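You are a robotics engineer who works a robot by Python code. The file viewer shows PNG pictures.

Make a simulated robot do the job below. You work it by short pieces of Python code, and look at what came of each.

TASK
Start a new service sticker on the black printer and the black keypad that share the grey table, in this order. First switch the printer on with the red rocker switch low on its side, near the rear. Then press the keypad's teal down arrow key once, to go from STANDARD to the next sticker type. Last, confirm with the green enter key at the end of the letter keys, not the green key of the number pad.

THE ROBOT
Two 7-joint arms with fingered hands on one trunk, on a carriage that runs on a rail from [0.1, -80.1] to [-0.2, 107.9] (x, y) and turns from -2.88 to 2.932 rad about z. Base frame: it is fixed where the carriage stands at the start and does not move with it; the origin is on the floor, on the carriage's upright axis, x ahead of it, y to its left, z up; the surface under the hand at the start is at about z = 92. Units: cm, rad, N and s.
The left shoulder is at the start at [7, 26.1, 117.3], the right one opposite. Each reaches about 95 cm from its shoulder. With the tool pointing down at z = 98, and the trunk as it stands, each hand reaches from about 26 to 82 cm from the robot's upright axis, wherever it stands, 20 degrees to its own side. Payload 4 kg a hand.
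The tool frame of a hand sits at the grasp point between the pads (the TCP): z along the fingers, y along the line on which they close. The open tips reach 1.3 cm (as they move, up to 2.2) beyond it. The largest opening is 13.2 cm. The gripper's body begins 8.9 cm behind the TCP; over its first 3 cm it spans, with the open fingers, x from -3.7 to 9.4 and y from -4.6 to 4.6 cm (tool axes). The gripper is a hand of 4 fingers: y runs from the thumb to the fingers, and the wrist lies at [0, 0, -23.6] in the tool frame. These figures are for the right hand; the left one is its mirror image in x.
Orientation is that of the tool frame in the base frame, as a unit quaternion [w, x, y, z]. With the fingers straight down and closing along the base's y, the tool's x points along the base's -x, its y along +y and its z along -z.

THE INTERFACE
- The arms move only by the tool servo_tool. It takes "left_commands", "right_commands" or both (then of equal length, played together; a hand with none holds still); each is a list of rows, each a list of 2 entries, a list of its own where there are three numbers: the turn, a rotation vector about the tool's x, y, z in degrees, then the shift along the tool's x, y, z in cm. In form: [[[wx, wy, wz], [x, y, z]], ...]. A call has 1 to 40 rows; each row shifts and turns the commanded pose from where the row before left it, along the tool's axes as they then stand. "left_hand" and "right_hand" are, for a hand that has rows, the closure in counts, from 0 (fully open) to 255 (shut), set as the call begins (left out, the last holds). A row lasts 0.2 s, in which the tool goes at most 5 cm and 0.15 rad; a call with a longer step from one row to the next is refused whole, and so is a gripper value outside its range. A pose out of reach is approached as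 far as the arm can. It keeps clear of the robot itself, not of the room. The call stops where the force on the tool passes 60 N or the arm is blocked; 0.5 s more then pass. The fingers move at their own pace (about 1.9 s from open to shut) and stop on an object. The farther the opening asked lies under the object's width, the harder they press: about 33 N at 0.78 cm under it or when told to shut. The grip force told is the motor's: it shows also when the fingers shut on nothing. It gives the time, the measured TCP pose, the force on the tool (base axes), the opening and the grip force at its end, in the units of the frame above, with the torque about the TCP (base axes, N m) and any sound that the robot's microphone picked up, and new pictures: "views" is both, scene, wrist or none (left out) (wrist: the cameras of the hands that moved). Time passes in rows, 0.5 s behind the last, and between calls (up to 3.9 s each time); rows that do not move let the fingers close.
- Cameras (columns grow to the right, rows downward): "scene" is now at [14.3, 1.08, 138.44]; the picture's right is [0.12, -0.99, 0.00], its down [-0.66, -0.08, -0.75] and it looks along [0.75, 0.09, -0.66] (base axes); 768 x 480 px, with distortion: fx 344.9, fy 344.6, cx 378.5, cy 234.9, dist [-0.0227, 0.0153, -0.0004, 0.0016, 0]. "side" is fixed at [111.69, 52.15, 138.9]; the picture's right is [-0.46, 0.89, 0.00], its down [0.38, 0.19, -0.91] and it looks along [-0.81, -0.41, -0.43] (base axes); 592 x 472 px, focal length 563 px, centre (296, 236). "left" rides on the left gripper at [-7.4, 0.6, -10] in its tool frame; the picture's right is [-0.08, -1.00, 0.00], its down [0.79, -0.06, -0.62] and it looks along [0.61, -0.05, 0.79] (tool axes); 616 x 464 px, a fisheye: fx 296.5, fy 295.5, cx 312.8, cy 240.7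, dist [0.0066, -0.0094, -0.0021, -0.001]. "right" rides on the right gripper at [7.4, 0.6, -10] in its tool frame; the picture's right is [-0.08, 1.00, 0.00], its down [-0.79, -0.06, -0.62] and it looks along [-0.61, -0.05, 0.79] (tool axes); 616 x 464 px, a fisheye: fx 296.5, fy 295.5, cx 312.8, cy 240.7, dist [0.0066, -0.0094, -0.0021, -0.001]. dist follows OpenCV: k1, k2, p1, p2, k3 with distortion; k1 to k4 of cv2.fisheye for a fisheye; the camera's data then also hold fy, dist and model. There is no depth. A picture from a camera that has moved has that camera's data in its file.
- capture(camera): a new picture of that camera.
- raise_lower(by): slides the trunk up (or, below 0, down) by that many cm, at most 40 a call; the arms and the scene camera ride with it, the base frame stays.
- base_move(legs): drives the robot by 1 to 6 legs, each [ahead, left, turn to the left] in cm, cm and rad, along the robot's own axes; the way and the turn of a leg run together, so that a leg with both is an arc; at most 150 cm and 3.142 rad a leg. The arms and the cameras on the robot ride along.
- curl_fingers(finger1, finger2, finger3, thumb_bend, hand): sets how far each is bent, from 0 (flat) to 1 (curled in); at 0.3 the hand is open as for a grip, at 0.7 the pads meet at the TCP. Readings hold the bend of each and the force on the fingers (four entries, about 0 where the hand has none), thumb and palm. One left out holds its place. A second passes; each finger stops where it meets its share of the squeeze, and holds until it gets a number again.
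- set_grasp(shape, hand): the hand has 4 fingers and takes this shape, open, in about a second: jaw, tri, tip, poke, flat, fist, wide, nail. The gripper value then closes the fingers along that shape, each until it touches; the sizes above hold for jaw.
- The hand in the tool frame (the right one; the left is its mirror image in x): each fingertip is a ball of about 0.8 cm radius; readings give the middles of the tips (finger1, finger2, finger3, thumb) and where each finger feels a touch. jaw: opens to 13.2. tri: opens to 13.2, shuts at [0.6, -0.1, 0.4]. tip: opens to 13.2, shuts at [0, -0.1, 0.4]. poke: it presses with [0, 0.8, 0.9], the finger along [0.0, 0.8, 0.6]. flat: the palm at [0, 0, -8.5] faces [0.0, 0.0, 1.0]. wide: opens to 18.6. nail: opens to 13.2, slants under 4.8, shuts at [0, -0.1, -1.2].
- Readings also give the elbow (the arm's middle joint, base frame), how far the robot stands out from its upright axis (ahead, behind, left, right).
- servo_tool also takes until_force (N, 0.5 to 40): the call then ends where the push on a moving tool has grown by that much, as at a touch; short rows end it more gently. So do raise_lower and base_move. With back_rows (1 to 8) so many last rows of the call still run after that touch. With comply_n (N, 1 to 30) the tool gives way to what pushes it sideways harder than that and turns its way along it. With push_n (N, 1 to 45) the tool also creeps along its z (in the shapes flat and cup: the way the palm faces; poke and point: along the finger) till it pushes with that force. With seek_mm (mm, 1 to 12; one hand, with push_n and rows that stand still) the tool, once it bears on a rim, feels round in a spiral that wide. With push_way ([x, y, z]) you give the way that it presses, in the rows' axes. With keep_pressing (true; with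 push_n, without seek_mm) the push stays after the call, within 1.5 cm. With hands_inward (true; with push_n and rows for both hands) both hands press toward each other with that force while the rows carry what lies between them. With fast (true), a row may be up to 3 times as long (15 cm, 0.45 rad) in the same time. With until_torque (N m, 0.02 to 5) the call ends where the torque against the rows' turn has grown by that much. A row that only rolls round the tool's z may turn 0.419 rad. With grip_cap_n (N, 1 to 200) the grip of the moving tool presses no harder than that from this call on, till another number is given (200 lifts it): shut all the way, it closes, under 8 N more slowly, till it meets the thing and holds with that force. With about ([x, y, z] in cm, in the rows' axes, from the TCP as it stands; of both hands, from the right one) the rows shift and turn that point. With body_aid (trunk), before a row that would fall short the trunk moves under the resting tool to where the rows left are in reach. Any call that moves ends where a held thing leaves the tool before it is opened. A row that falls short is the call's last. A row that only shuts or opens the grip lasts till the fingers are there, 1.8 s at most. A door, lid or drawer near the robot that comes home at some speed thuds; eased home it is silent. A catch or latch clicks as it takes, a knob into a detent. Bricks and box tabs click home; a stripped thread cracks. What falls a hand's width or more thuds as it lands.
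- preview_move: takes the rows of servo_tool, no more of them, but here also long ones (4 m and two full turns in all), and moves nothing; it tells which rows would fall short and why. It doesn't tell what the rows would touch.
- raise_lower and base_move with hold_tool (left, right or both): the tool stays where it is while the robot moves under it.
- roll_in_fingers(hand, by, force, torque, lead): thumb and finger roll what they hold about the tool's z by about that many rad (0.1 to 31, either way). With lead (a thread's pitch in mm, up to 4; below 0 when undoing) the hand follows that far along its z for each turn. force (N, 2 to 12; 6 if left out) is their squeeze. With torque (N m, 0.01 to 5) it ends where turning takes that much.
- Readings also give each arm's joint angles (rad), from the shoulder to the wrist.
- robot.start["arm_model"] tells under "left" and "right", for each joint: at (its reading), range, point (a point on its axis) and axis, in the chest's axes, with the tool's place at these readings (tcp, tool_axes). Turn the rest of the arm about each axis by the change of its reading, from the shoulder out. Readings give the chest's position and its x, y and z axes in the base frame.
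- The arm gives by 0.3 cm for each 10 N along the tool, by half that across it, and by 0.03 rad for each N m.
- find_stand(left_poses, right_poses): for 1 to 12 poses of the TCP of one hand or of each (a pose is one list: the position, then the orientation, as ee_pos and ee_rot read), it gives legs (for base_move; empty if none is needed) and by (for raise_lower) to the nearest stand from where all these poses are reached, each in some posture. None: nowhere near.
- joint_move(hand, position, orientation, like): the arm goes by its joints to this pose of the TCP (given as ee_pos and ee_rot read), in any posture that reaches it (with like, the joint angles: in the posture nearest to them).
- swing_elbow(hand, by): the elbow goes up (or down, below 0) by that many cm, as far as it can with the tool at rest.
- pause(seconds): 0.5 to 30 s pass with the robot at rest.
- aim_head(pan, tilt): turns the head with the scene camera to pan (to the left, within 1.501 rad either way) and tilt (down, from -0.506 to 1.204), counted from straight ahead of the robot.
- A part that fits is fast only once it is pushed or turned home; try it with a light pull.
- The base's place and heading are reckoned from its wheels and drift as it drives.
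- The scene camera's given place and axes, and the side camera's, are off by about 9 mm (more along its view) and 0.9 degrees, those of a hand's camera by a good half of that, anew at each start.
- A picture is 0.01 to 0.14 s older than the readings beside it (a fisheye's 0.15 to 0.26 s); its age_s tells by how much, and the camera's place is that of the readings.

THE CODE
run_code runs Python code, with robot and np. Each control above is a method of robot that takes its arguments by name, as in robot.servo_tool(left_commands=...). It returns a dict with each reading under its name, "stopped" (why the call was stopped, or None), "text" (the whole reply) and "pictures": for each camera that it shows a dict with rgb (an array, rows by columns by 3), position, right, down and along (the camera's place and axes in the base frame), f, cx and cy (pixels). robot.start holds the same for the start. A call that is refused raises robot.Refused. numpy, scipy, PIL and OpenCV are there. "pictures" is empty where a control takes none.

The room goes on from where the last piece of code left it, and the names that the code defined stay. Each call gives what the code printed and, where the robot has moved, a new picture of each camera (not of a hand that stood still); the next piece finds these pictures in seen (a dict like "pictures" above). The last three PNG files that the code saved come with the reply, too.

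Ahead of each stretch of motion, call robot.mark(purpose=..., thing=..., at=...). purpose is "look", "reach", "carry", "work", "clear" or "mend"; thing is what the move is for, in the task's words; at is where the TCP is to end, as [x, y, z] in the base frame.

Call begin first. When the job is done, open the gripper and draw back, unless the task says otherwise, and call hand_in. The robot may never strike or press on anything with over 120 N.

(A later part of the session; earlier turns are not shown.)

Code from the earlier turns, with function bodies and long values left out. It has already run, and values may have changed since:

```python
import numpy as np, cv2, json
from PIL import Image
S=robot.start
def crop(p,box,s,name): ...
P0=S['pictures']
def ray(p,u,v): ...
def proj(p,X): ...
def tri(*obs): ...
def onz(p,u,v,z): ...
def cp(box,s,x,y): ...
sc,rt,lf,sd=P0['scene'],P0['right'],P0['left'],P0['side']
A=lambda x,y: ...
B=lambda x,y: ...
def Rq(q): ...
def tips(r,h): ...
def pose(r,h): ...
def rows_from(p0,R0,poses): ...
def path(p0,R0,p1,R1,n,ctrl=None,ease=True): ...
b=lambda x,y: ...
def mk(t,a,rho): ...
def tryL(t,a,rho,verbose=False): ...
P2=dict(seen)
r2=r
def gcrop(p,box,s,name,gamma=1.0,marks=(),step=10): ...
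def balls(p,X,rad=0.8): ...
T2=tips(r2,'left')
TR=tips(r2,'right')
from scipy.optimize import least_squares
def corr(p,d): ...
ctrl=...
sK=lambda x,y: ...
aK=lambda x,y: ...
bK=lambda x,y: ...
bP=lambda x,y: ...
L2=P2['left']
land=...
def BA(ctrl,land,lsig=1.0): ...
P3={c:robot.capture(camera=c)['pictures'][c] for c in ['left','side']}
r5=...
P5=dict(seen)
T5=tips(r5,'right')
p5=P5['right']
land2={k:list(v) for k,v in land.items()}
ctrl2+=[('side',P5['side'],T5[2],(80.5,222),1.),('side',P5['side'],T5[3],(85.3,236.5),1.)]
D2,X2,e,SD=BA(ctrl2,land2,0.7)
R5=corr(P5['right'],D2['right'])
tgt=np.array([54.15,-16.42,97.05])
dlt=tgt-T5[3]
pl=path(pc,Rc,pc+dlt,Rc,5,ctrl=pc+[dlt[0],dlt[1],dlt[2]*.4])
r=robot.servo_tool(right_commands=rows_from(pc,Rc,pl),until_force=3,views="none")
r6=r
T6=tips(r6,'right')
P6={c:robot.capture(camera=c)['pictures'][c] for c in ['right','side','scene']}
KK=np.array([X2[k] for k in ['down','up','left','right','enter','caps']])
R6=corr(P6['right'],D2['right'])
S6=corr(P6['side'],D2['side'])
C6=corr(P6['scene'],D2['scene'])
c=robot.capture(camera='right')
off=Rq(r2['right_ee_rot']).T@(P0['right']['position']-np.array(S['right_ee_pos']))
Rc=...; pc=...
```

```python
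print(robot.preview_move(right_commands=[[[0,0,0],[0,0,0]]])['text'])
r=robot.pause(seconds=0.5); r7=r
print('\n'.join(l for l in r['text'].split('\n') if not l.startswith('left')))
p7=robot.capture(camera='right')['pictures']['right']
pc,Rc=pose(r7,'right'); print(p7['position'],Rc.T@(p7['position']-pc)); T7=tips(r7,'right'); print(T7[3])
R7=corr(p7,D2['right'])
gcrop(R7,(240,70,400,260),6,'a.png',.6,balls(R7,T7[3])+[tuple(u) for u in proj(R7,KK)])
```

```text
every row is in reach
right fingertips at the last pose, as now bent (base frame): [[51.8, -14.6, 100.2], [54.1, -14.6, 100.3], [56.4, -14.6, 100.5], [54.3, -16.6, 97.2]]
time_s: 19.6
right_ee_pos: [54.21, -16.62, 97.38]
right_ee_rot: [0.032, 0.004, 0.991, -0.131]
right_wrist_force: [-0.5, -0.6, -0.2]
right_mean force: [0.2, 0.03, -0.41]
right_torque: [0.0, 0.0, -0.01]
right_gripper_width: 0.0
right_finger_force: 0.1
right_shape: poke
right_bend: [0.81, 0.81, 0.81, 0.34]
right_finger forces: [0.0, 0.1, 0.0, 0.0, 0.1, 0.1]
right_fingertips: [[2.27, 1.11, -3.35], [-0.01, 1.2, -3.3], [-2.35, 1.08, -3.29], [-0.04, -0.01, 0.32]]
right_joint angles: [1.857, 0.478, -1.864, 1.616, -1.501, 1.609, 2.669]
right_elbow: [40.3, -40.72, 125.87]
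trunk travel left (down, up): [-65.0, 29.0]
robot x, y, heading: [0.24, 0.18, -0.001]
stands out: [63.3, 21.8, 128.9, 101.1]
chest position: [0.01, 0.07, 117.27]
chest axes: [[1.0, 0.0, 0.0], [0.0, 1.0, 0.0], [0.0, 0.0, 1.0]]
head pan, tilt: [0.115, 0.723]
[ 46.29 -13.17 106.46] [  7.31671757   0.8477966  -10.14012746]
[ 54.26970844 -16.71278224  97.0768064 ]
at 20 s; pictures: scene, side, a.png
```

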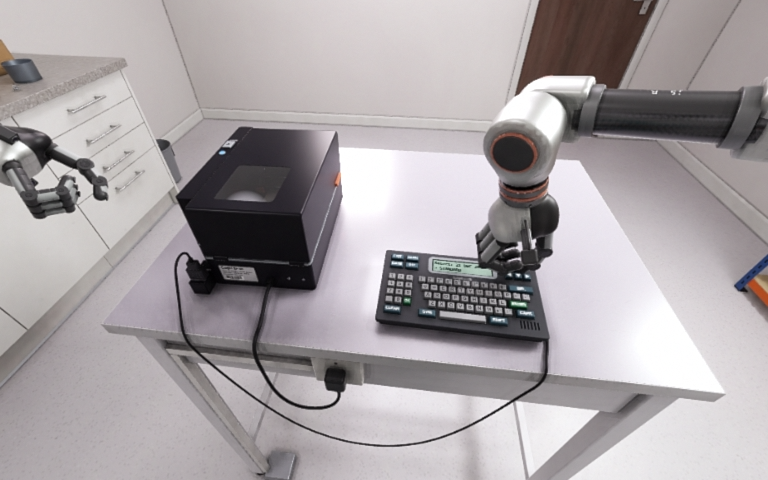

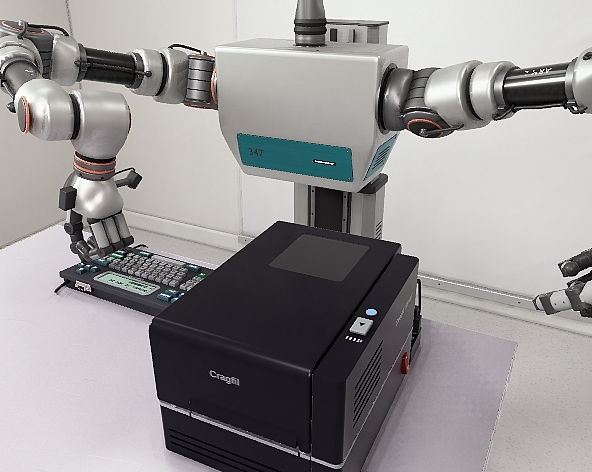

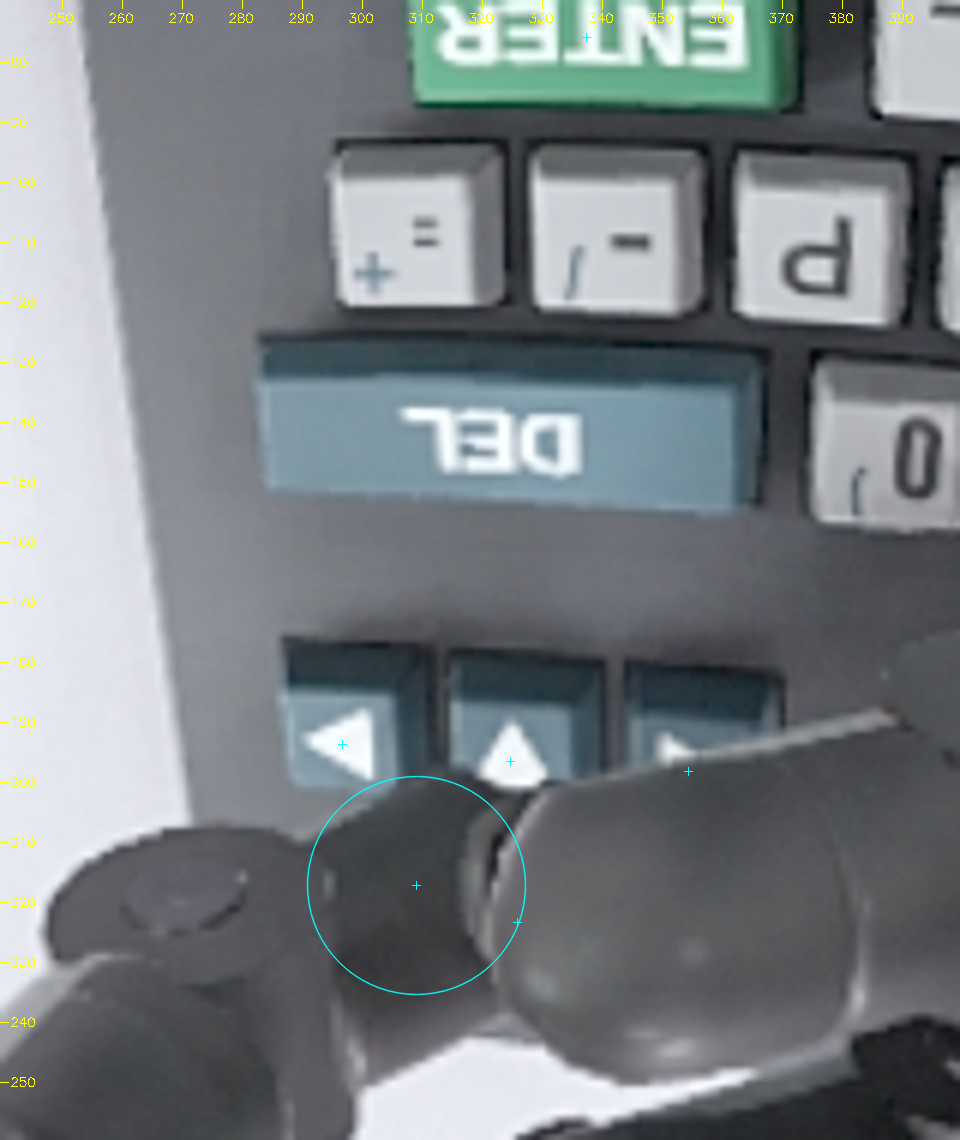

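```python
def tipsc(r,p,h):
    Rc=Rq(r[h+'_ee_rot']); o=np.array([7.4 if h=='right' else -7.4,.6,-10])
    return p['position']-Rc@o+np.array(r[h+'_fingertips'])@Rc.T
TRc=tipsc(S,P0['right'],'right'); T2c=tipsc(r2,P2['left'],'left'); T5c=tipsc(r5,p5,'right'); T7c=tipsc(r7,p7,'right')
print(TRc-TR,T2c-T2,T5c-T5,T7c-T7,sep='\n')
c3=[]
for c_,p,Y,uv,s in ctrl2:
    for A_,B_ in ((TR,TRc),(T2,T2c),(T5,T5c)):
        for i in range(4):
            if np.allclose(A_[i],Y): c3.append((c_,p,B_[i],uv,s))
land3={k:list(v) for k,v in land2.items()}
land3['right'].append(('right',p7,(296.5,193.5))); land3['enter'].append(('right',p7,(338.5,75.5)))
land3['sw_lo']=land['sw_lo']
D3,X3,e,SD=BA(c3,land3,0.7)
for k in D3: print(k,D3[k].round(2))
for k in ['down','up','left','right','enter','caps','ok']: print(k,X3[k].round(2),SD[k].round(2))
print(e[24:24+2*len(c3)].round(1)); print(e[24+2*len(c3):].round(1))
print('thumb',T7c[3])
R7=corr(p7,D3['right']); o,d=ray(R7,317.5,220); print('visual',o+d*np.linalg.norm(T7c[3]-o))
gcrop(R7,(260,160,400,260),8,'a.png',.5,balls(R7,T7c[3],.88)+[tuple(u) for u in proj(R7,np.array([X3[k] for k in ['down','up','left','right']]))])
```

```text
[[-0.11  0.18 -0.11]
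 [-0.11  0.18 -0.11]
 [-0.11  0.18 -0.11]
 [-0.11  0.18 -0.11]]
[[ 0.0272291   0.00626642 -0.08323066]
 [ 0.0272291   0.00626642 -0.08323066]
 [ 0.0272291   0.00626642 -0.08323066]
 [ 0.0272291   0.00626642 -0.08323066]]
[[ 0.02841205 -0.02426726  0.11614349]
 [ 0.02841205 -0.02426726  0.11614349]
 [ 0.02841205 -0.02426726  0.11614349]
 [ 0.02841205 -0.02426726  0.11614349]]
[[0.07841205 0.27573274 0.07614349]
 [0.07841205 0.27573274 0.07614349]
 [0.07841205 0.27573274 0.07614349]
 [0.07841205 0.27573274 0.07614349]]
scene [-0.7   0.57 -0.12 -0.3  -0.38 -0.34]
side [-0.15 -0.08  0.59  0.18 -0.23  0.34]
left [-0.12 -0.14 -1.3   0.17 -0.05  0.17]
right [-0.13  0.27 -0.17 -0.52  0.18  0.  ]
down [ 54.23 -16.31  95.44] [0.09 0.06 0.12]
up [ 55.79 -16.32  95.56] [0.09 0.06 0.12]
left [ 54.24 -14.9   95.37] [0.09 0.05 0.12]
right [ 54.19 -17.71  95.42] [0.09 0.06 0.11]
enter [ 48.61 -15.46  95.  ] [0.07 0.06 0.15]
caps [ 47.1  -16.31  94.86] [0.07 0.07 0.15]
ok [47.37  1.45 94.81] [0.1  0.09 0.13]
[-0.  -0.1  0.1 -0.4  0.  -0.2  0.6  0.7 -0.1 -0.2  0.3 -0.4  0.2  0.5
  0.7  0.7  0.2  0.3  0.8 -0.1  0.8 -0.7  0.8 -0.4  1.3  0.9  1.  -0.3
  0.4 -0.2  0.8  0.   0.4 -0.4  0.1 -0.8 -0.1 -0.1  0.9 -0.6 -0.9 -0.4
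 -1.5 -0.3 -0.1  0.4 -0.4 -2. ]
[ 0.1  0.2  0.   0.3  1.   0.1 -0.2  0.1  0.6  0.3  0.1 -0.2  0.2  0.2
  0.   0.2 -0.5  0.1 -0.1  0.4 -0.1 -0.2  0.7 -0.3 -0.5  0.1  0.4  0.2
  0.6 -0.1 -0.4  0.1 -0.8 -0.3 -0.5 -0.1 -0.1  0.2 -0.  -0.1  0.2  0.1
  0.2  0.   0.3 -0.3 -0.4  0.4  1.9  0.1 -0.  -0.1  0.3 -0.5 -0.7  0.
 -0.9 -0.2 -0.5  0.3 -0.4 -0.3  0.1 -0.3  0.5 -0.6 -0.1 -0.2  0.6  0.4
  0.5 -0.   0.3 -0.1 -0.1  0.  -0.1  0.  -1.2  2.1 -1.8 -2.1 -0.1 -2.5
 -0.3  0.4 -0.9 -0.2 -0.2 -0.5  1.7 -2.3 -0.4 -0.1 -0.2  0.2 -0.3 -0.3
 -0.2  0.3 -0.1 -0.2 -0.3  0.6  0.2  0.3 -0.1  0.8 -0.3  1.1 -0.3  0.6
 -0.1  2.7 -0.2 -0.1  0.1  0.  -0.1 -0.1 -0.1 -0.1  0.3  0.   0.2  0.1
  0.2 -0.1 -0.4  0.1  0.3 -0. ]
thumb [ 54.34812049 -16.43704949  97.15294989]
visual [ 54.35964702 -16.26730313  97.10752176]
at 20 s; pictures: a.png
```

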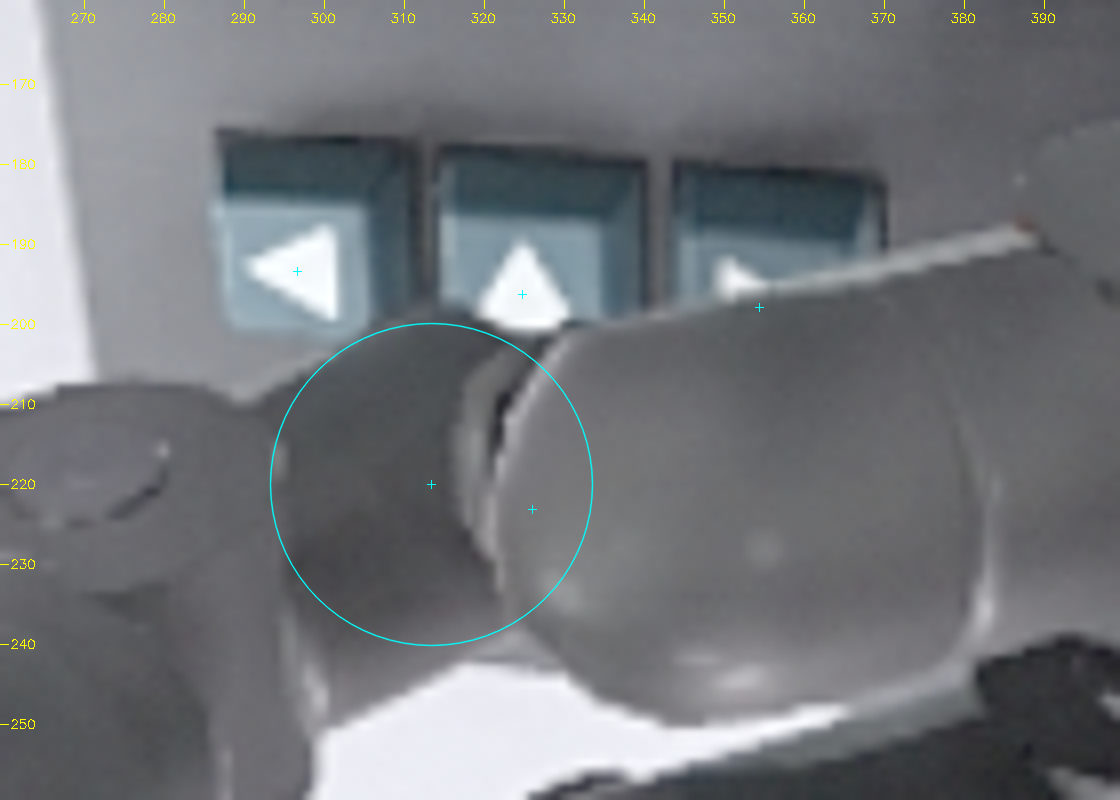

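```python
pc,Rc=pose(r7,'right')
ds=[[-0.15,0.06,-0.25],[-0.2,0.08,-0.45]]+[[-0.2,0.08,z] for z in np.arange(-0.63,-1.6,-0.18)]
last=np.array(ds[-1]); ds+=[last+[0,0,1.2],last+[-0.2,0,3.0],last+[-0.5,0.1,4.0]]
rows=rows_from(pc,Rc,[(pc+np.array(d),Rc) for d in ds]); print(np.round(ds,2))
robot.mark(purpose="work",thing="teal down arrow key",at=[54.1,-16.26,96.4])
r=robot.servo_tool(right_commands=rows,until_force=3.5,back_rows=3,views="none"); r8=r
print(r['stopped']); print('\n'.join(l for l in r['text'].split('\n') if not l.startswith('left')))
P8={c:robot.capture(camera=c)['pictures'][c] for c in ['right','side','scene']}
gcrop(P8['scene'],(415,240,555,330),9,'a.png')
Image.fromarray(P8['right']['rgb'][::-1,::-1]).crop((0,190,340,464)).resize((1360,1096),Image.BICUBIC).save('b.png')
```

```text
[[-0.15  0.06 -0.25]
 [-0.2   0.08 -0.45]
 [-0.2   0.08 -0.63]
 [-0.2   0.08 -0.81]
 [-0.2   0.08 -0.99]
 [-0.2   0.08 -1.17]
 [-0.2   0.08 -1.35]
 [-0.2   0.08 -1.53]
 [-0.2   0.08 -0.33]
 [-0.4   0.08  1.47]
 [-0.7   0.18  2.47]]
None
time_s: 22.2
right_ee_pos: [53.47, -16.31, 100.69]
right_ee_rot: [0.032, 0.004, 0.991, -0.13]
right_wrist_force: [-0.1, 0.7, -1.0]
right_torque: [0.02, -0.02, 0.01]
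right_gripper_width: 0.0
right_finger_force: 0.1
right_shape: poke
right_bend: [0.81, 0.81, 0.81, 0.34]
right_finger forces: [0.0, 0.0, 0.1, 0.1, 0.0, 0.1]
right_fingertips: [[2.27, 1.11, -3.35], [-0.01, 1.2, -3.3], [-2.35, 1.08, -3.29], [-0.02, -0.02, 0.43]]
right_joint angles: [1.901, 0.485, -1.833, 1.632, -1.463, 1.658, 2.67]
right_elbow: [39.87, -41.04, 127.36]
right joints allow a turn about the tool's z of: [0.349, -5.585]
a touch in row 6; it went on from row 9
trunk travel left (down, up): [-64.9, 29.1]
robot x, y, heading: [0.24, 0.18, -0.001]
stands out: [62.6, 21.8, 128.9, 101.1]
chest position: [-0.0, 0.07, 117.26]
chest axes: [[1.0, 0.0, 0.0001], [0.0, 1.0, 0.0], [-0.0001, 0.0, 1.0]]
head pan, tilt: [0.115, 0.723]
heard: click
at 22 s; pictures: scene, right, side, a.png, b.png
```

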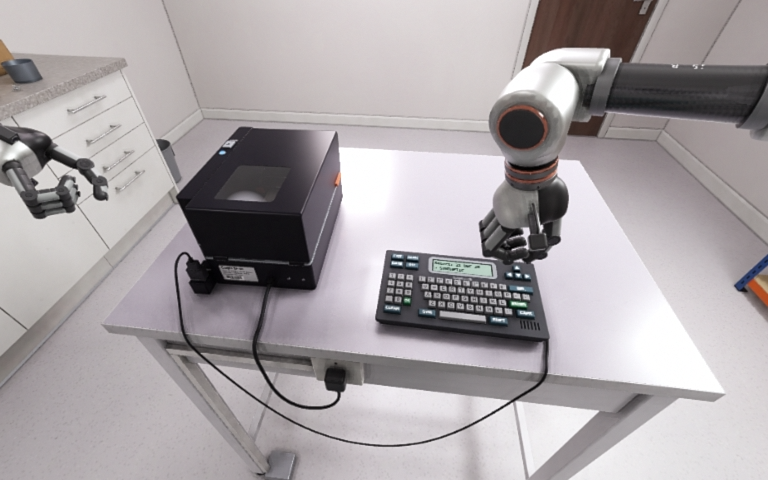

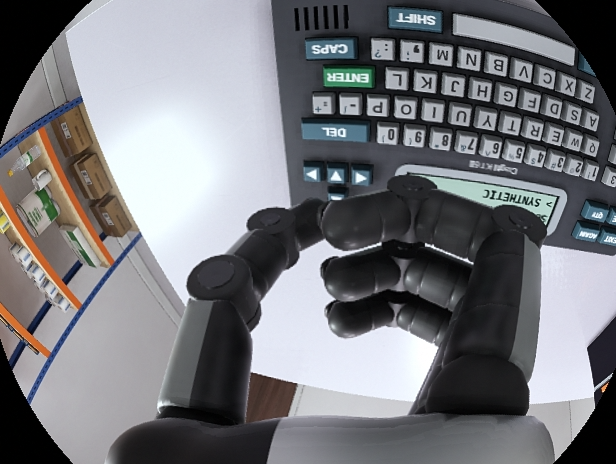

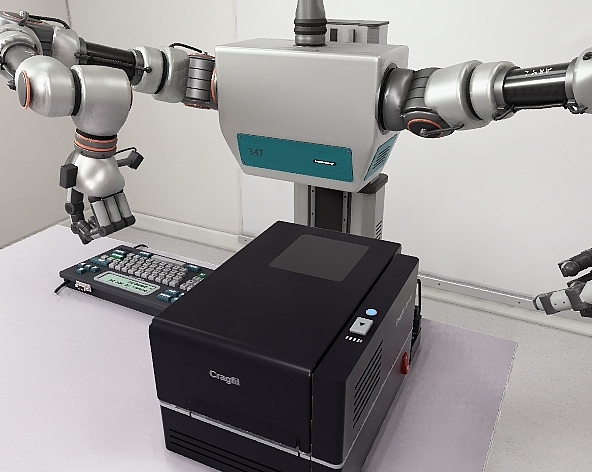

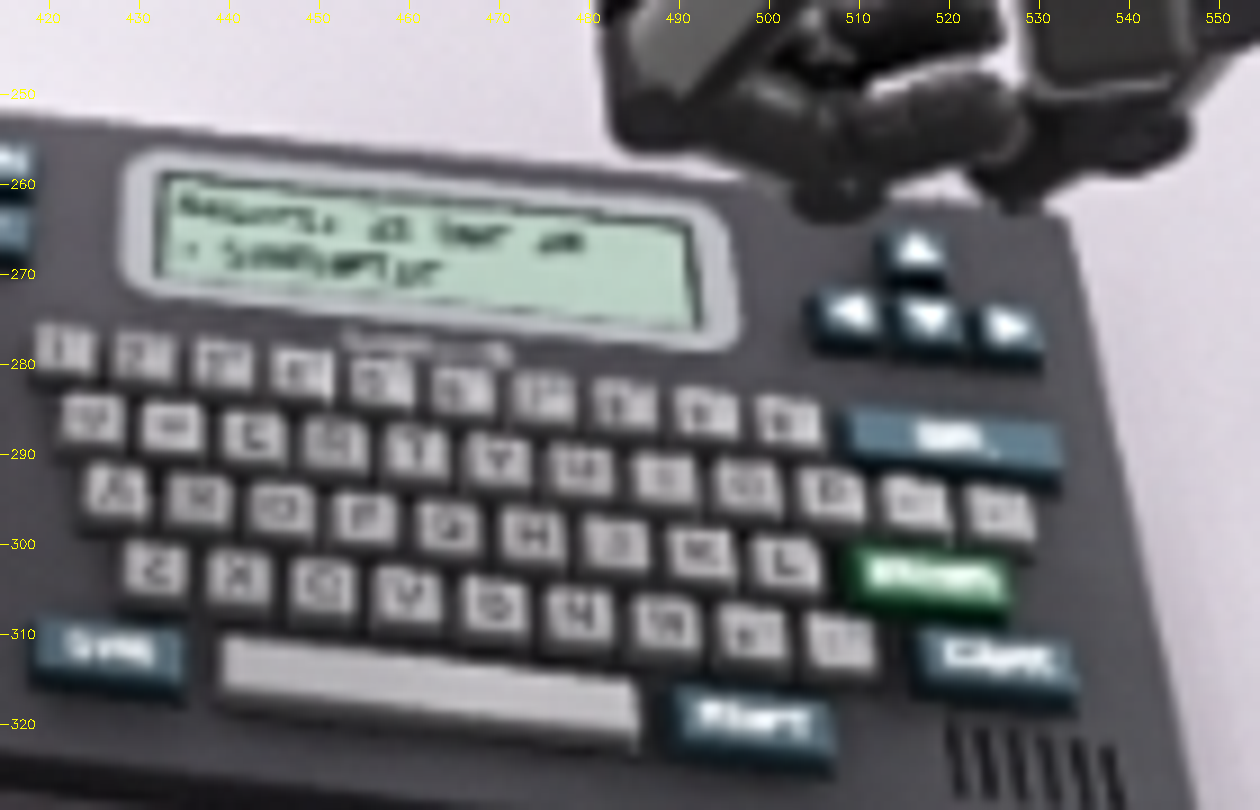

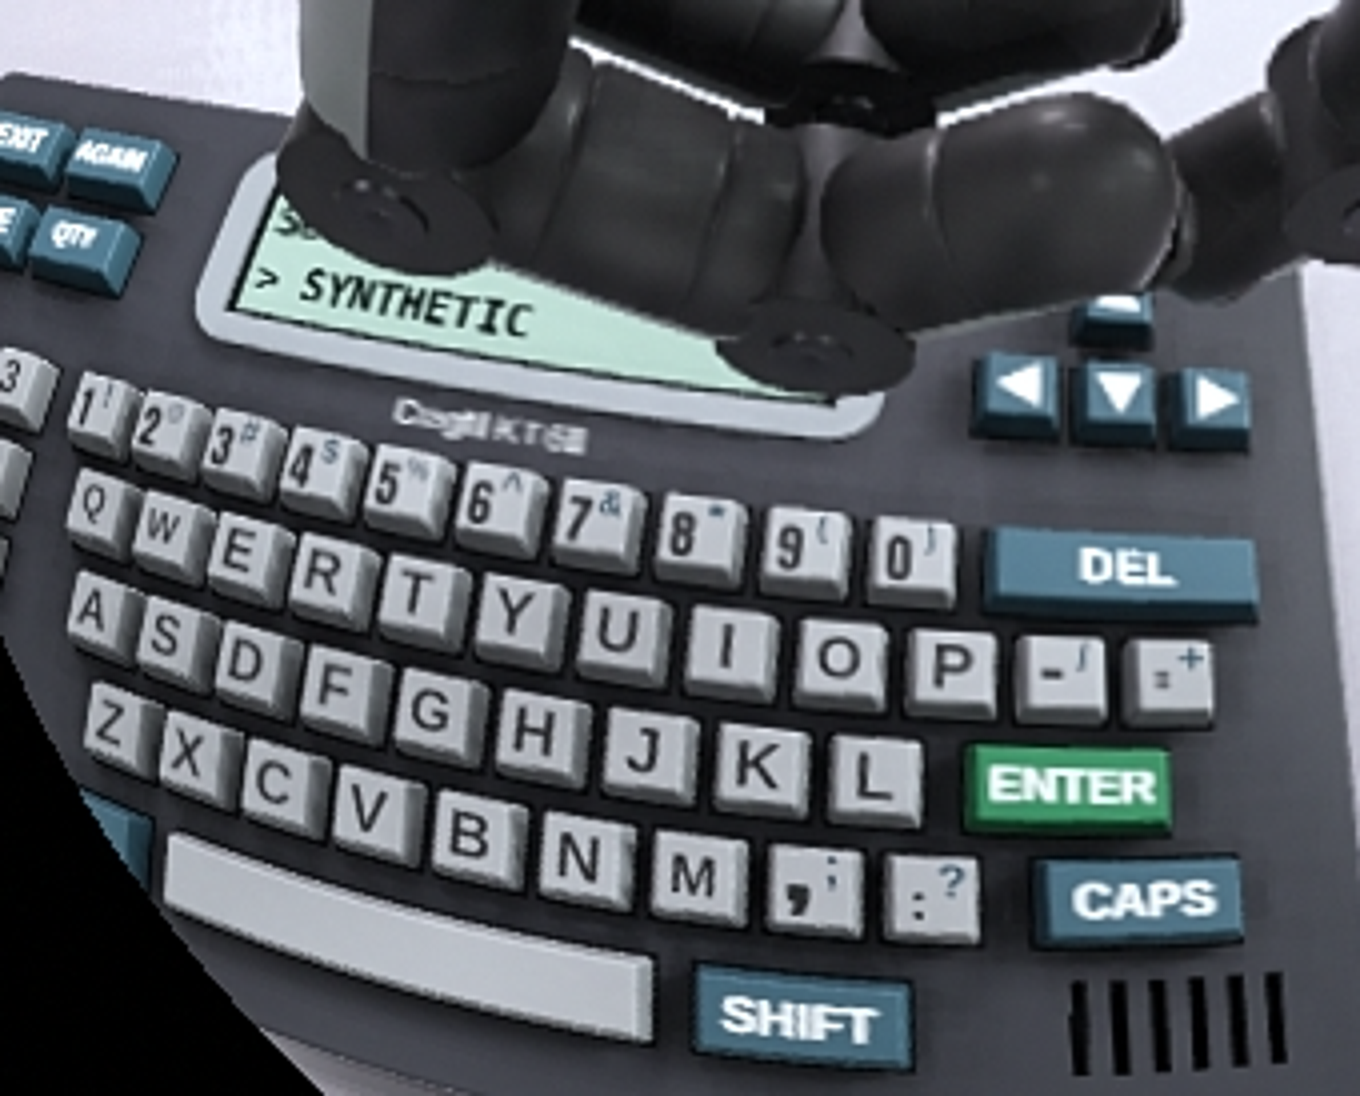

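```python
T8c=tipsc(r8,P8['right'],'right'); print(T8c[3])
R8=corr(P8['right'],D3['right']); print(proj(R8,np.array([X3['enter'],X3['down']])))
pc,Rc=pose(r8,'right')
tgt=np.array([48.6,-15.5,96.7]); dlt=tgt-T8c[3]
pl=path(pc,Rc,pc+dlt,Rc,7,ctrl=pc+[dlt[0]*.95,dlt[1],dlt[2]*.15])
rows=rows_from(pc,Rc,pl)
print(robot.preview_move(right_commands=rows)['text'])
robot.mark(purpose="reach",thing="green enter key",at=(pc+dlt).round(2).tolist())
r=robot.servo_tool(right_commands=rows,until_force=3,views="none"); r9=r
print(r['stopped']); print('\n'.join(l for l in r['text'].split('\n') if not l.startswith('left')))
P9={c:robot.capture(camera=c)['pictures'][c] for c in ['right','side','scene']}
T9c=tipsc(r9,P9['right'],'right'); print(T9c[3],tips(r9,'right')[3],X3['enter'])
KK=np.array([X3[k] for k in ['down','up','left','right','enter','caps']])
R9=corr(P9['right'],D3['right']); S9=corr(P9['side'],D3['side']); C9=corr(P9['scene'],D3['scene'])
gcrop(R9,(240,110,420,260),6,'a.png',.6,balls(R9,T9c[3],.88)+[tuple(u) for u in proj(R9,KK)])
gcrop(S9,(75,205,155,280),13,'b.png',.7,balls(S9,T9c[3],.88)+[tuple(u) for u in proj(S9,KK)])
gcrop(C9,(475,255,565,330),12,'c.png',.7,balls(C9,T9c[3],.88)+[tuple(u) for u in proj(C9,KK)])
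```

```text
[ 53.40514463 -16.32612341 100.34178675]
[[348.32724401  80.97348303]
 [335.90384329 177.89452306]]
every row is in reach
right fingertips at the last pose, as now bent (base frame): [[46.3, -13.6, 99.7], [48.6, -13.6, 99.9], [50.9, -13.6, 100.1], [48.8, -15.6, 96.6]]
None
time_s: 25.2
right_ee_pos: [48.76, -15.6, 97.06]
right_ee_rot: [0.032, 0.004, 0.991, -0.131]
right_wrist_force: [-0.6, -0.6, 0.2]
right_torque: [0.02, 0.03, -0.03]
right_gripper_width: 0.0
right_finger_force: 0.0
right_shape: poke
right_bend: [0.81, 0.81, 0.81, 0.34]
right_finger forces: [0.1, 0.0, 0.0, 0.0, 0.0, 0.1]
right_fingertips: [[2.27, 1.11, -3.35], [-0.01, 1.2, -3.3], [-2.35, 1.08, -3.29], [-0.02, -0.02, 0.43]]
right_joint angles: [1.861, 0.497, -1.847, 1.796, -1.494, 1.616, 2.833]
right_elbow: [39.96, -41.0, 125.79]
right joints allow a turn about the tool's z of: [0.175, -5.76]
trunk travel left (down, up): [-64.9, 29.1]
robot x, y, heading: [0.24, 0.18, -0.001]
stands out: [58.1, 21.9, 128.9, 101.1]
chest position: [0.02, 0.06, 117.27]
chest axes: [[1.0, 0.0, -0.0001], [0.0, 1.0, 0.0001], [0.0001, -0.0001, 1.0]]
head pan, tilt: [0.115, 0.723]
[ 48.81485843 -15.64529589  96.52825351] [ 48.80644638 -15.73102863  96.65211002] [ 48.61443273 -15.45526591  95.00142495]
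at 25 s; pictures: scene, right, side, a.png, b.png, c.png
```

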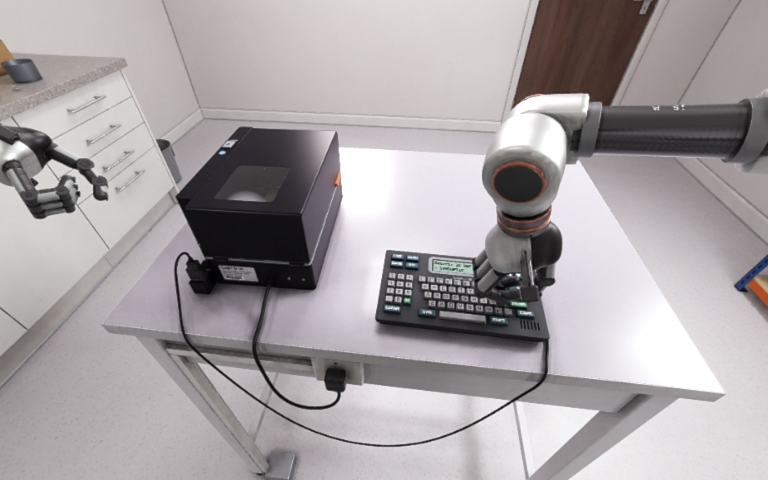

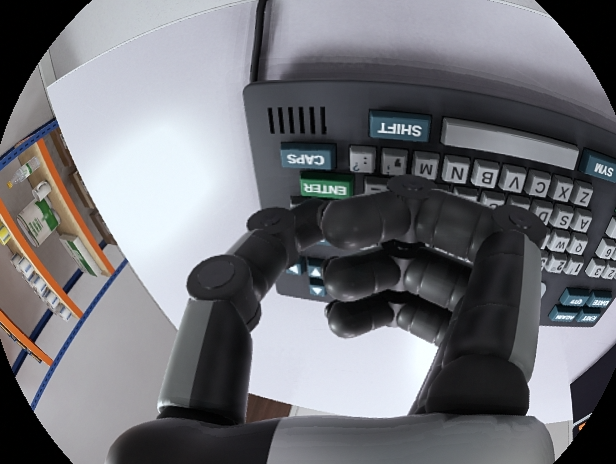

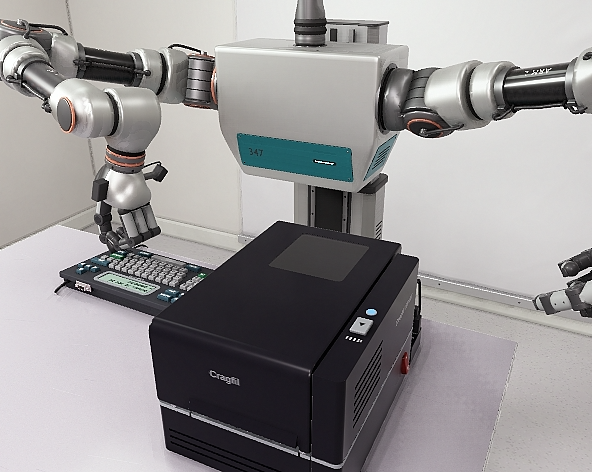

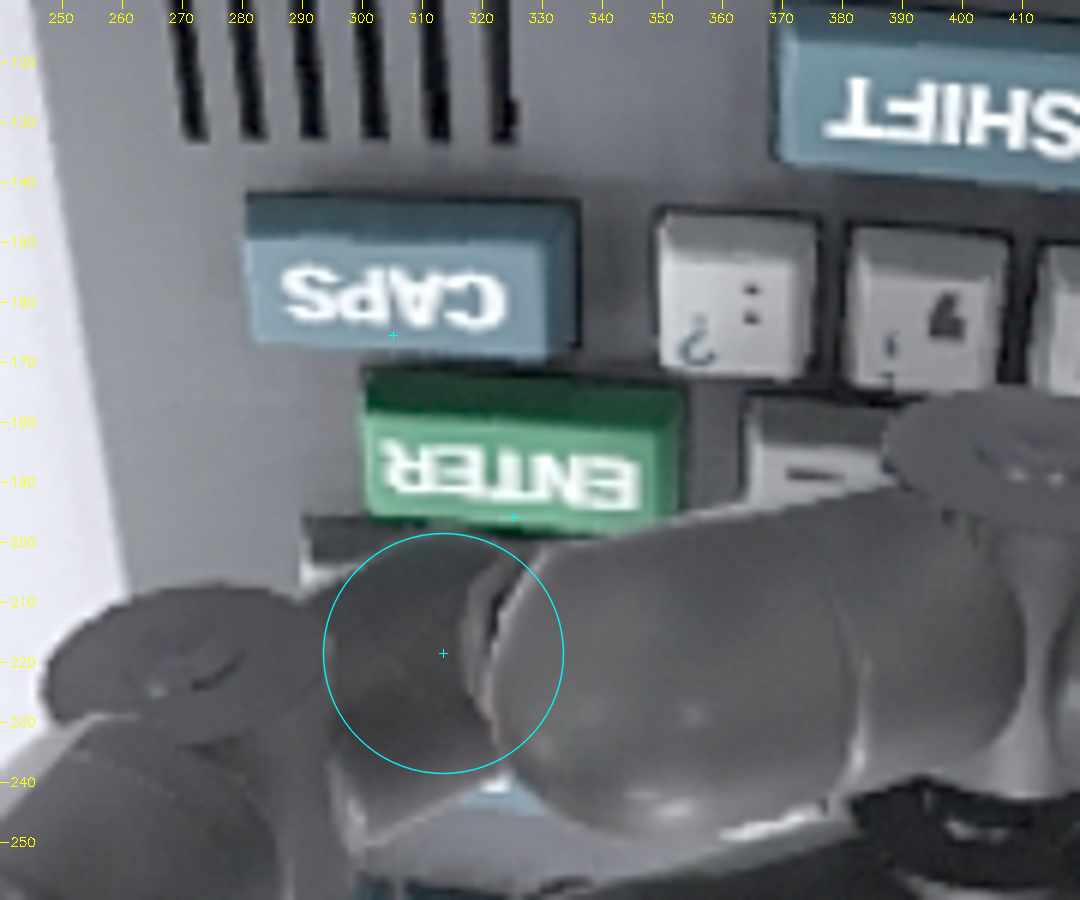

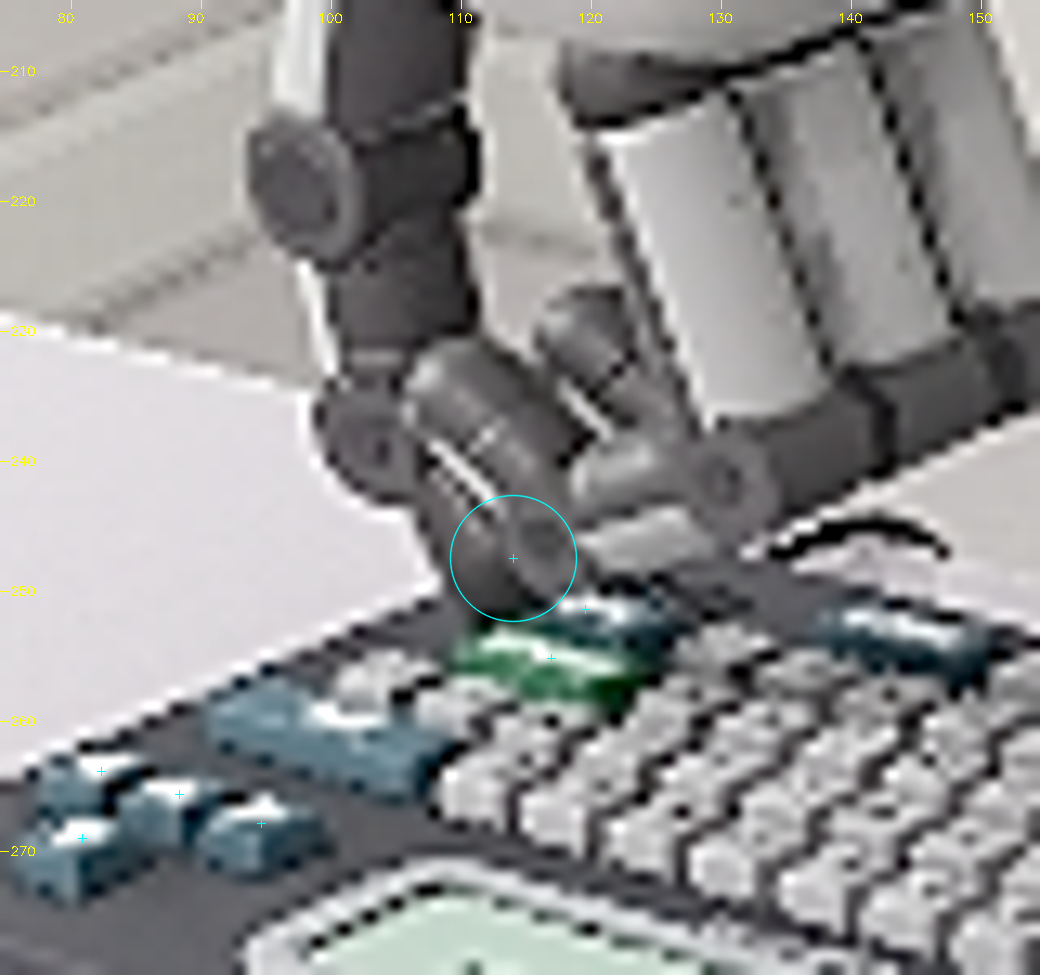

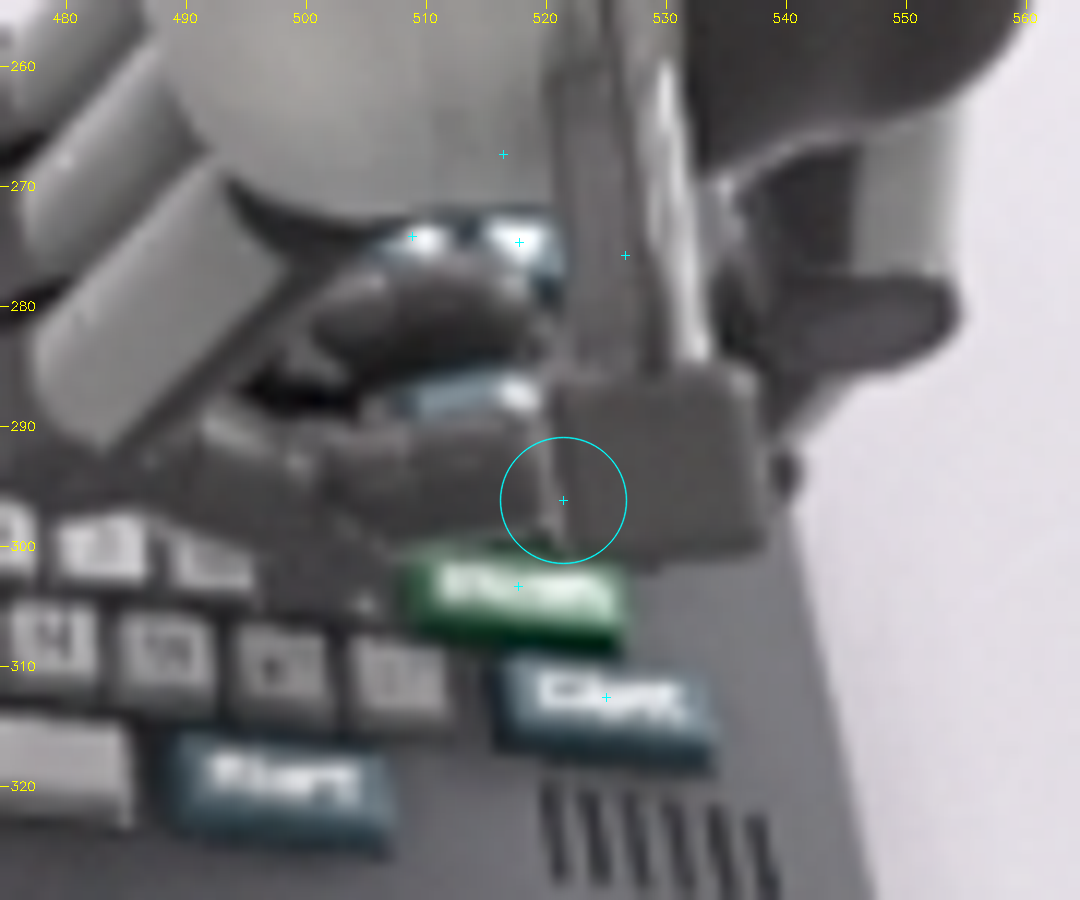

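```python
p10=robot.capture(camera='right')['pictures']['right']; print(p10['position'],P9['right']['position'])
# rectify each close view onto the key-top plane and register them
Kp=np.array([X3[k] for k in ['down','up','left','right','enter','caps','ok']])
co=np.linalg.lstsq(np.c_[Kp[:,:2],np.ones(7)],Kp[:,2],rcond=None)[0]; print(co)
xs=np.arange(58,43,-.02); ys=np.arange(-3,-21,-.02)
GX,GY=np.meshgrid(xs,ys,indexing='ij'); G=np.c_[GX.ravel(),GY.ravel(),co[0]*GX.ravel()+co[1]*GY.ravel()+co[2]]
def rect(p):
    uv=proj(p,G).astype(np.float32).reshape(GX.shape+(2,))
    return cv2.remap(p['rgb'],uv[...,0],uv[...,1],cv2.INTER_CUBIC)
views={'5':p5,'7':p7,'8':P8['right'],'10':p10}
rc={k:rect(corr(p,D3['right'])) for k,p in views.items()}
Image.fromarray(np.vstack([np.hstack([rc['5'],rc['7']]),np.hstack([rc['8'],rc['10']])])).resize((1440,1200)).save('a.png')
```

```text
[ 40.77 -12.34 105.94] [ 40.77 -12.34 105.94]
[ 7.74368880e-02 -4.94790647e-03  9.11415272e+01]
at 25 s; pictures: a.png
```

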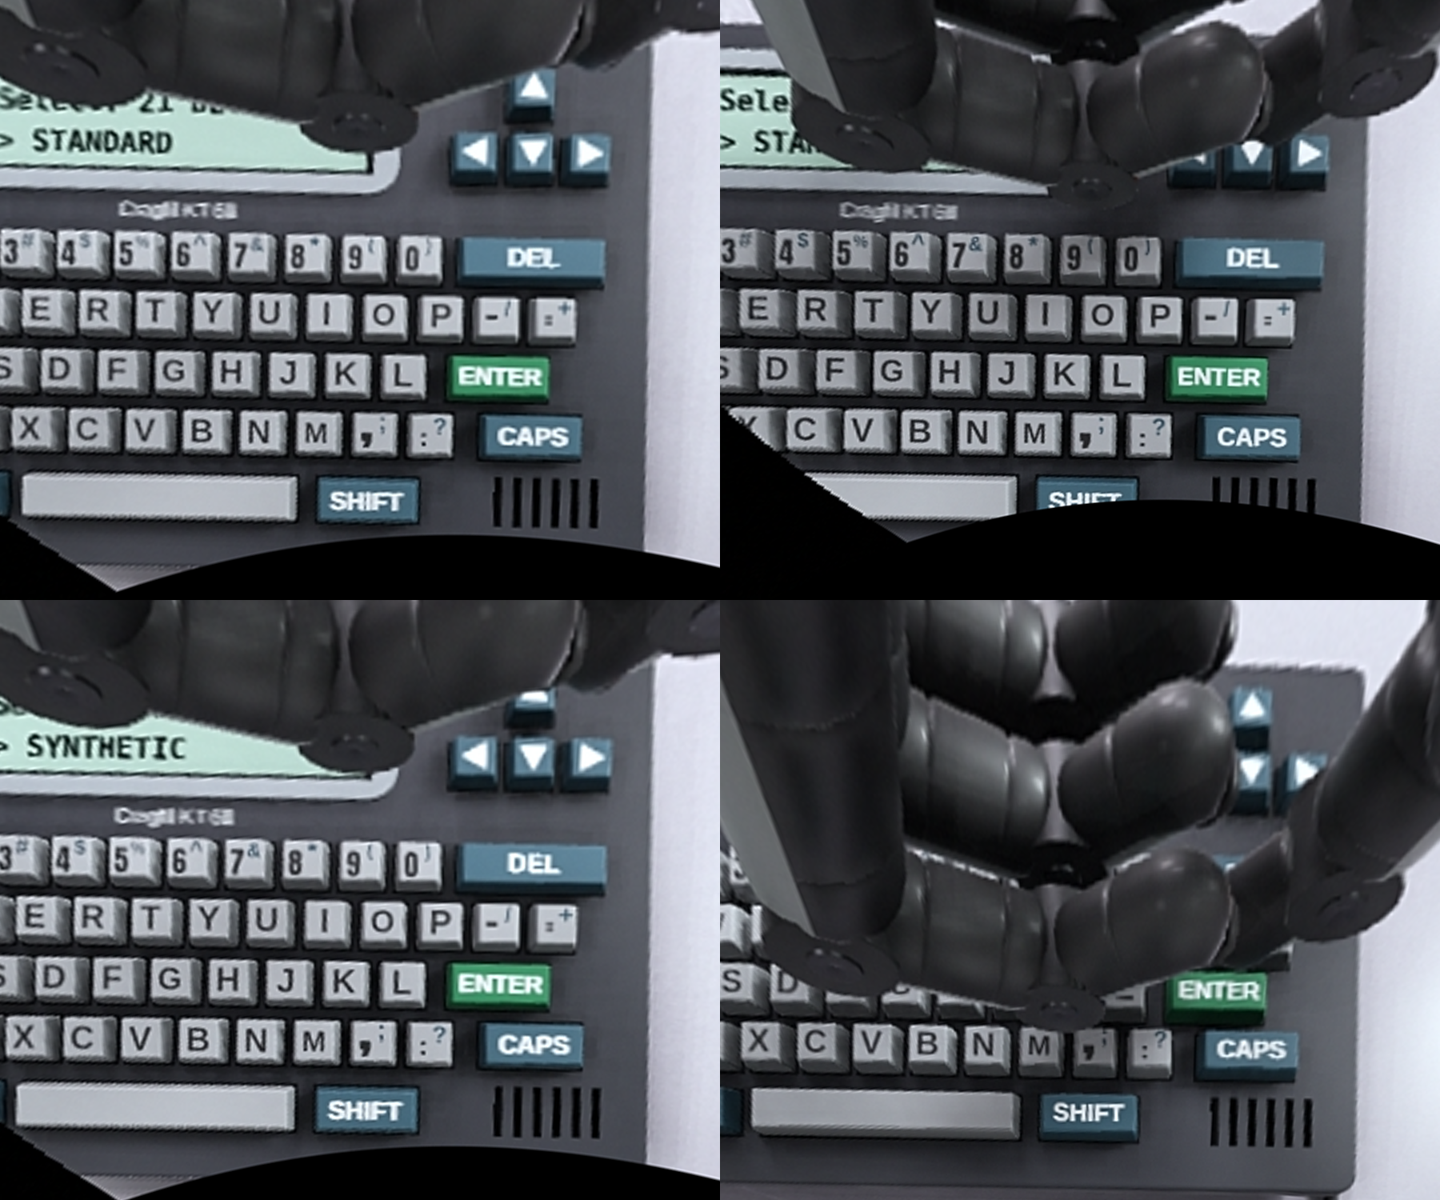

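```python
g={k:cv2.cvtColor(v,cv2.COLOR_RGB2GRAY).astype(np.float32) for k,v in rc.items()}
feat={'X':(29,430),'C':(87,430),'V':(144,431),'B':(201,432),'N':(258,433),'M':(316,434),'?':(432,433),'caps':(532,437),'enter':(499,376),'shift':(366,501),'up':(534,89),'down':(533,153),'S':(5,369),'del':(533,258),'Y':(212,313),'R':(97,311),'5':(130,254),'P':(440,316)}
def match(k,x,y,hw=22,hh=14,sr=28):
    x=int(x*1.25);y=int(y*1.25)
    if x-hw-sr<0: return None
    t=g['5'][y-hh:y+hh+1,x-hw:x+hw+1]; s=g[k][y-hh-sr:y+hh+sr+1,x-hw-sr:x+hw+sr+1]
    m=cv2.matchTemplate(s,t,cv2.TM_CCOEFF_NORMED); _,mv,_,(i,j)=cv2.minMaxLoc(m)
    if mv<0.8 or i in(0,2*sr) or j in (0,2*sr): return None
    di=.5*(m[j,i-1]-m[j,i+1])/(m[j,i-1]-2*m[j,i]+m[j,i+1]); dj=.5*(m[j-1,i]-m[j+1,i])/(m[j-1,i]-2*m[j,i]+m[j+1,i])
    return (x,y),(x+i+di-sr,y+j+dj-sr),mv
def W_(x,y):
    X_=58-.02*y;Y_=-3-.02*x; return np.array([X_,Y_,co[0]*X_+co[1]*Y_+co[2]])
out={}
for k,rr in (('7',r7),('8',r8),('10',r9)):
    pk=corr(views[k],D3['right']); M=[(n,match(k,*xy)) for n,xy in feat.items()]; M=[(n,m) for n,m in M if m]
    Xw=np.array([W_(*m[0]) for n,m in M]); uv=proj(pk,np.array([W_(*m[1]) for n,m in M]))
    f=lambda d:np.r_[(proj(corr(pk,d),Xw)-uv).ravel()/.4,d[:3]/.3,d[3:]/.15]
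    s=least_squares(f,np.zeros(6),loss='soft_l1'); q=corr(pk,s.x)
    sh=q['position']-pk['position']
    th=tipsc(rr,views[k],'right')[3]; Mk=np.stack([pk['right'],pk['down'],pk['along']],1); Mq=np.stack([q['right'],q['down'],q['along']],1)
    th2=q['position']+Mq@Mk.T@(th-pk['position']); out[k]=th2
    print(k,[n for n,m in M],sh.round(2),s.x[3:].round(2),np.abs(s.fun[:-6]).mean().round(2),'thumb',th2.round(2))
print(X3['enter'],X3['down'])
```

```text
7 ['C', 'V', 'B', 'N', 'M', '?', 'caps', 'enter', 'down', 'del', 'Y', 'R', '5', 'P'] [ 0.01 -0.01 -0.02] [-0.04 -0.03 -0.09] 0.15 thumb [ 54.36 -16.46  97.14]
8 ['C', 'V', 'B', 'N', 'M', '?', 'caps', 'enter', 'shift', 'down', 'Y', 'R', '5', 'P'] [ 0.22 -0.02 -0.18] [-0.   -0.04  0.05] 0.1 thumb [ 53.63 -16.36 100.16]
10 ['C', 'V', 'B', 'N', 'M', 'caps', 'enter', 'shift', 'up', 'down'] [0.18 0.05 0.28] [ 0.   -0.01 -0.02] 0.16 thumb [ 48.99 -15.59  96.81]
[ 48.61443273 -15.45526591  95.00142495] [ 54.23270228 -16.30621981  95.44025479]
at 25 s; pictures: none, as the robot has not moved
```

```python
pc,Rc=pose(r9,'right')
ds=[[-0.25,0.05,-0.12],[-0.38,0.08,-0.32],[-0.39,0.08,-0.54]]+[[-0.39,0.08,z] for z in np.arange(-0.74,-1.7,-0.18)]
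last=np.array(ds[-1]); ds+=[last+[0,0,1.2],last+[0,-0.1,3.0],last+[0,-0.4,4.5]]
rows=rows_from(pc,Rc,[(pc+np.array(d),Rc) for d in ds])
robot.mark(purpose="work",thing="green enter key",at=[48.55,-15.4,96.0])
r=robot.servo_tool(right_commands=rows,until_force=3.5,back_rows=3,views="none"); r11=r
print(r['stopped']); print('\n'.join(l for l in r['text'].split('\n') if not l.startswith('left')))
P11={c:robot.capture(camera=c)['pictures'][c] for c in ['right','side','scene']}
gcrop(P11['scene'],(415,240,555,330),9,'a.png')
```

```text
None
time_s: 28.0
right_ee_pos: [48.33, -15.84, 100.85]
right_ee_rot: [0.032, 0.004, 0.991, -0.13]
right_wrist_force: [0.4, -0.1, 0.5]
right_torque: [-0.01, -0.01, -0.01]
right_gripper_width: 0.0
right_finger_force: 0.1
right_shape: poke
right_bend: [0.81, 0.81, 0.81, 0.34]
right_finger forces: [0.1, 0.0, 0.1, 0.0, 0.0, 0.0]
right_fingertips: [[2.27, 1.11, -3.35], [-0.01, 1.2, -3.3], [-2.35, 1.08, -3.29], [-0.02, -0.02, 0.43]]
right_joint angles: [1.913, 0.515, -1.806, 1.801, -1.443, 1.672, 2.813]
right_elbow: [39.21, -41.77, 127.84]
right joints allow a turn about the tool's z of: [0.175, -5.76]
a touch in row 6; it went on from row 10
trunk travel left (down, up): [-64.9, 29.1]
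robot x, y, heading: [0.24, 0.18, -0.001]
stands out: [57.8, 21.9, 128.9, 101.1]
chest position: [-0.01, 0.07, 117.26]
chest axes: [[1.0, 0.0, 0.0002], [0.0, 1.0, 0.0], [-0.0002, 0.0, 1.0]]
head pan, tilt: [0.115, 0.723]
heard: click
at 28 s; pictures: scene, right, side, a.png
```

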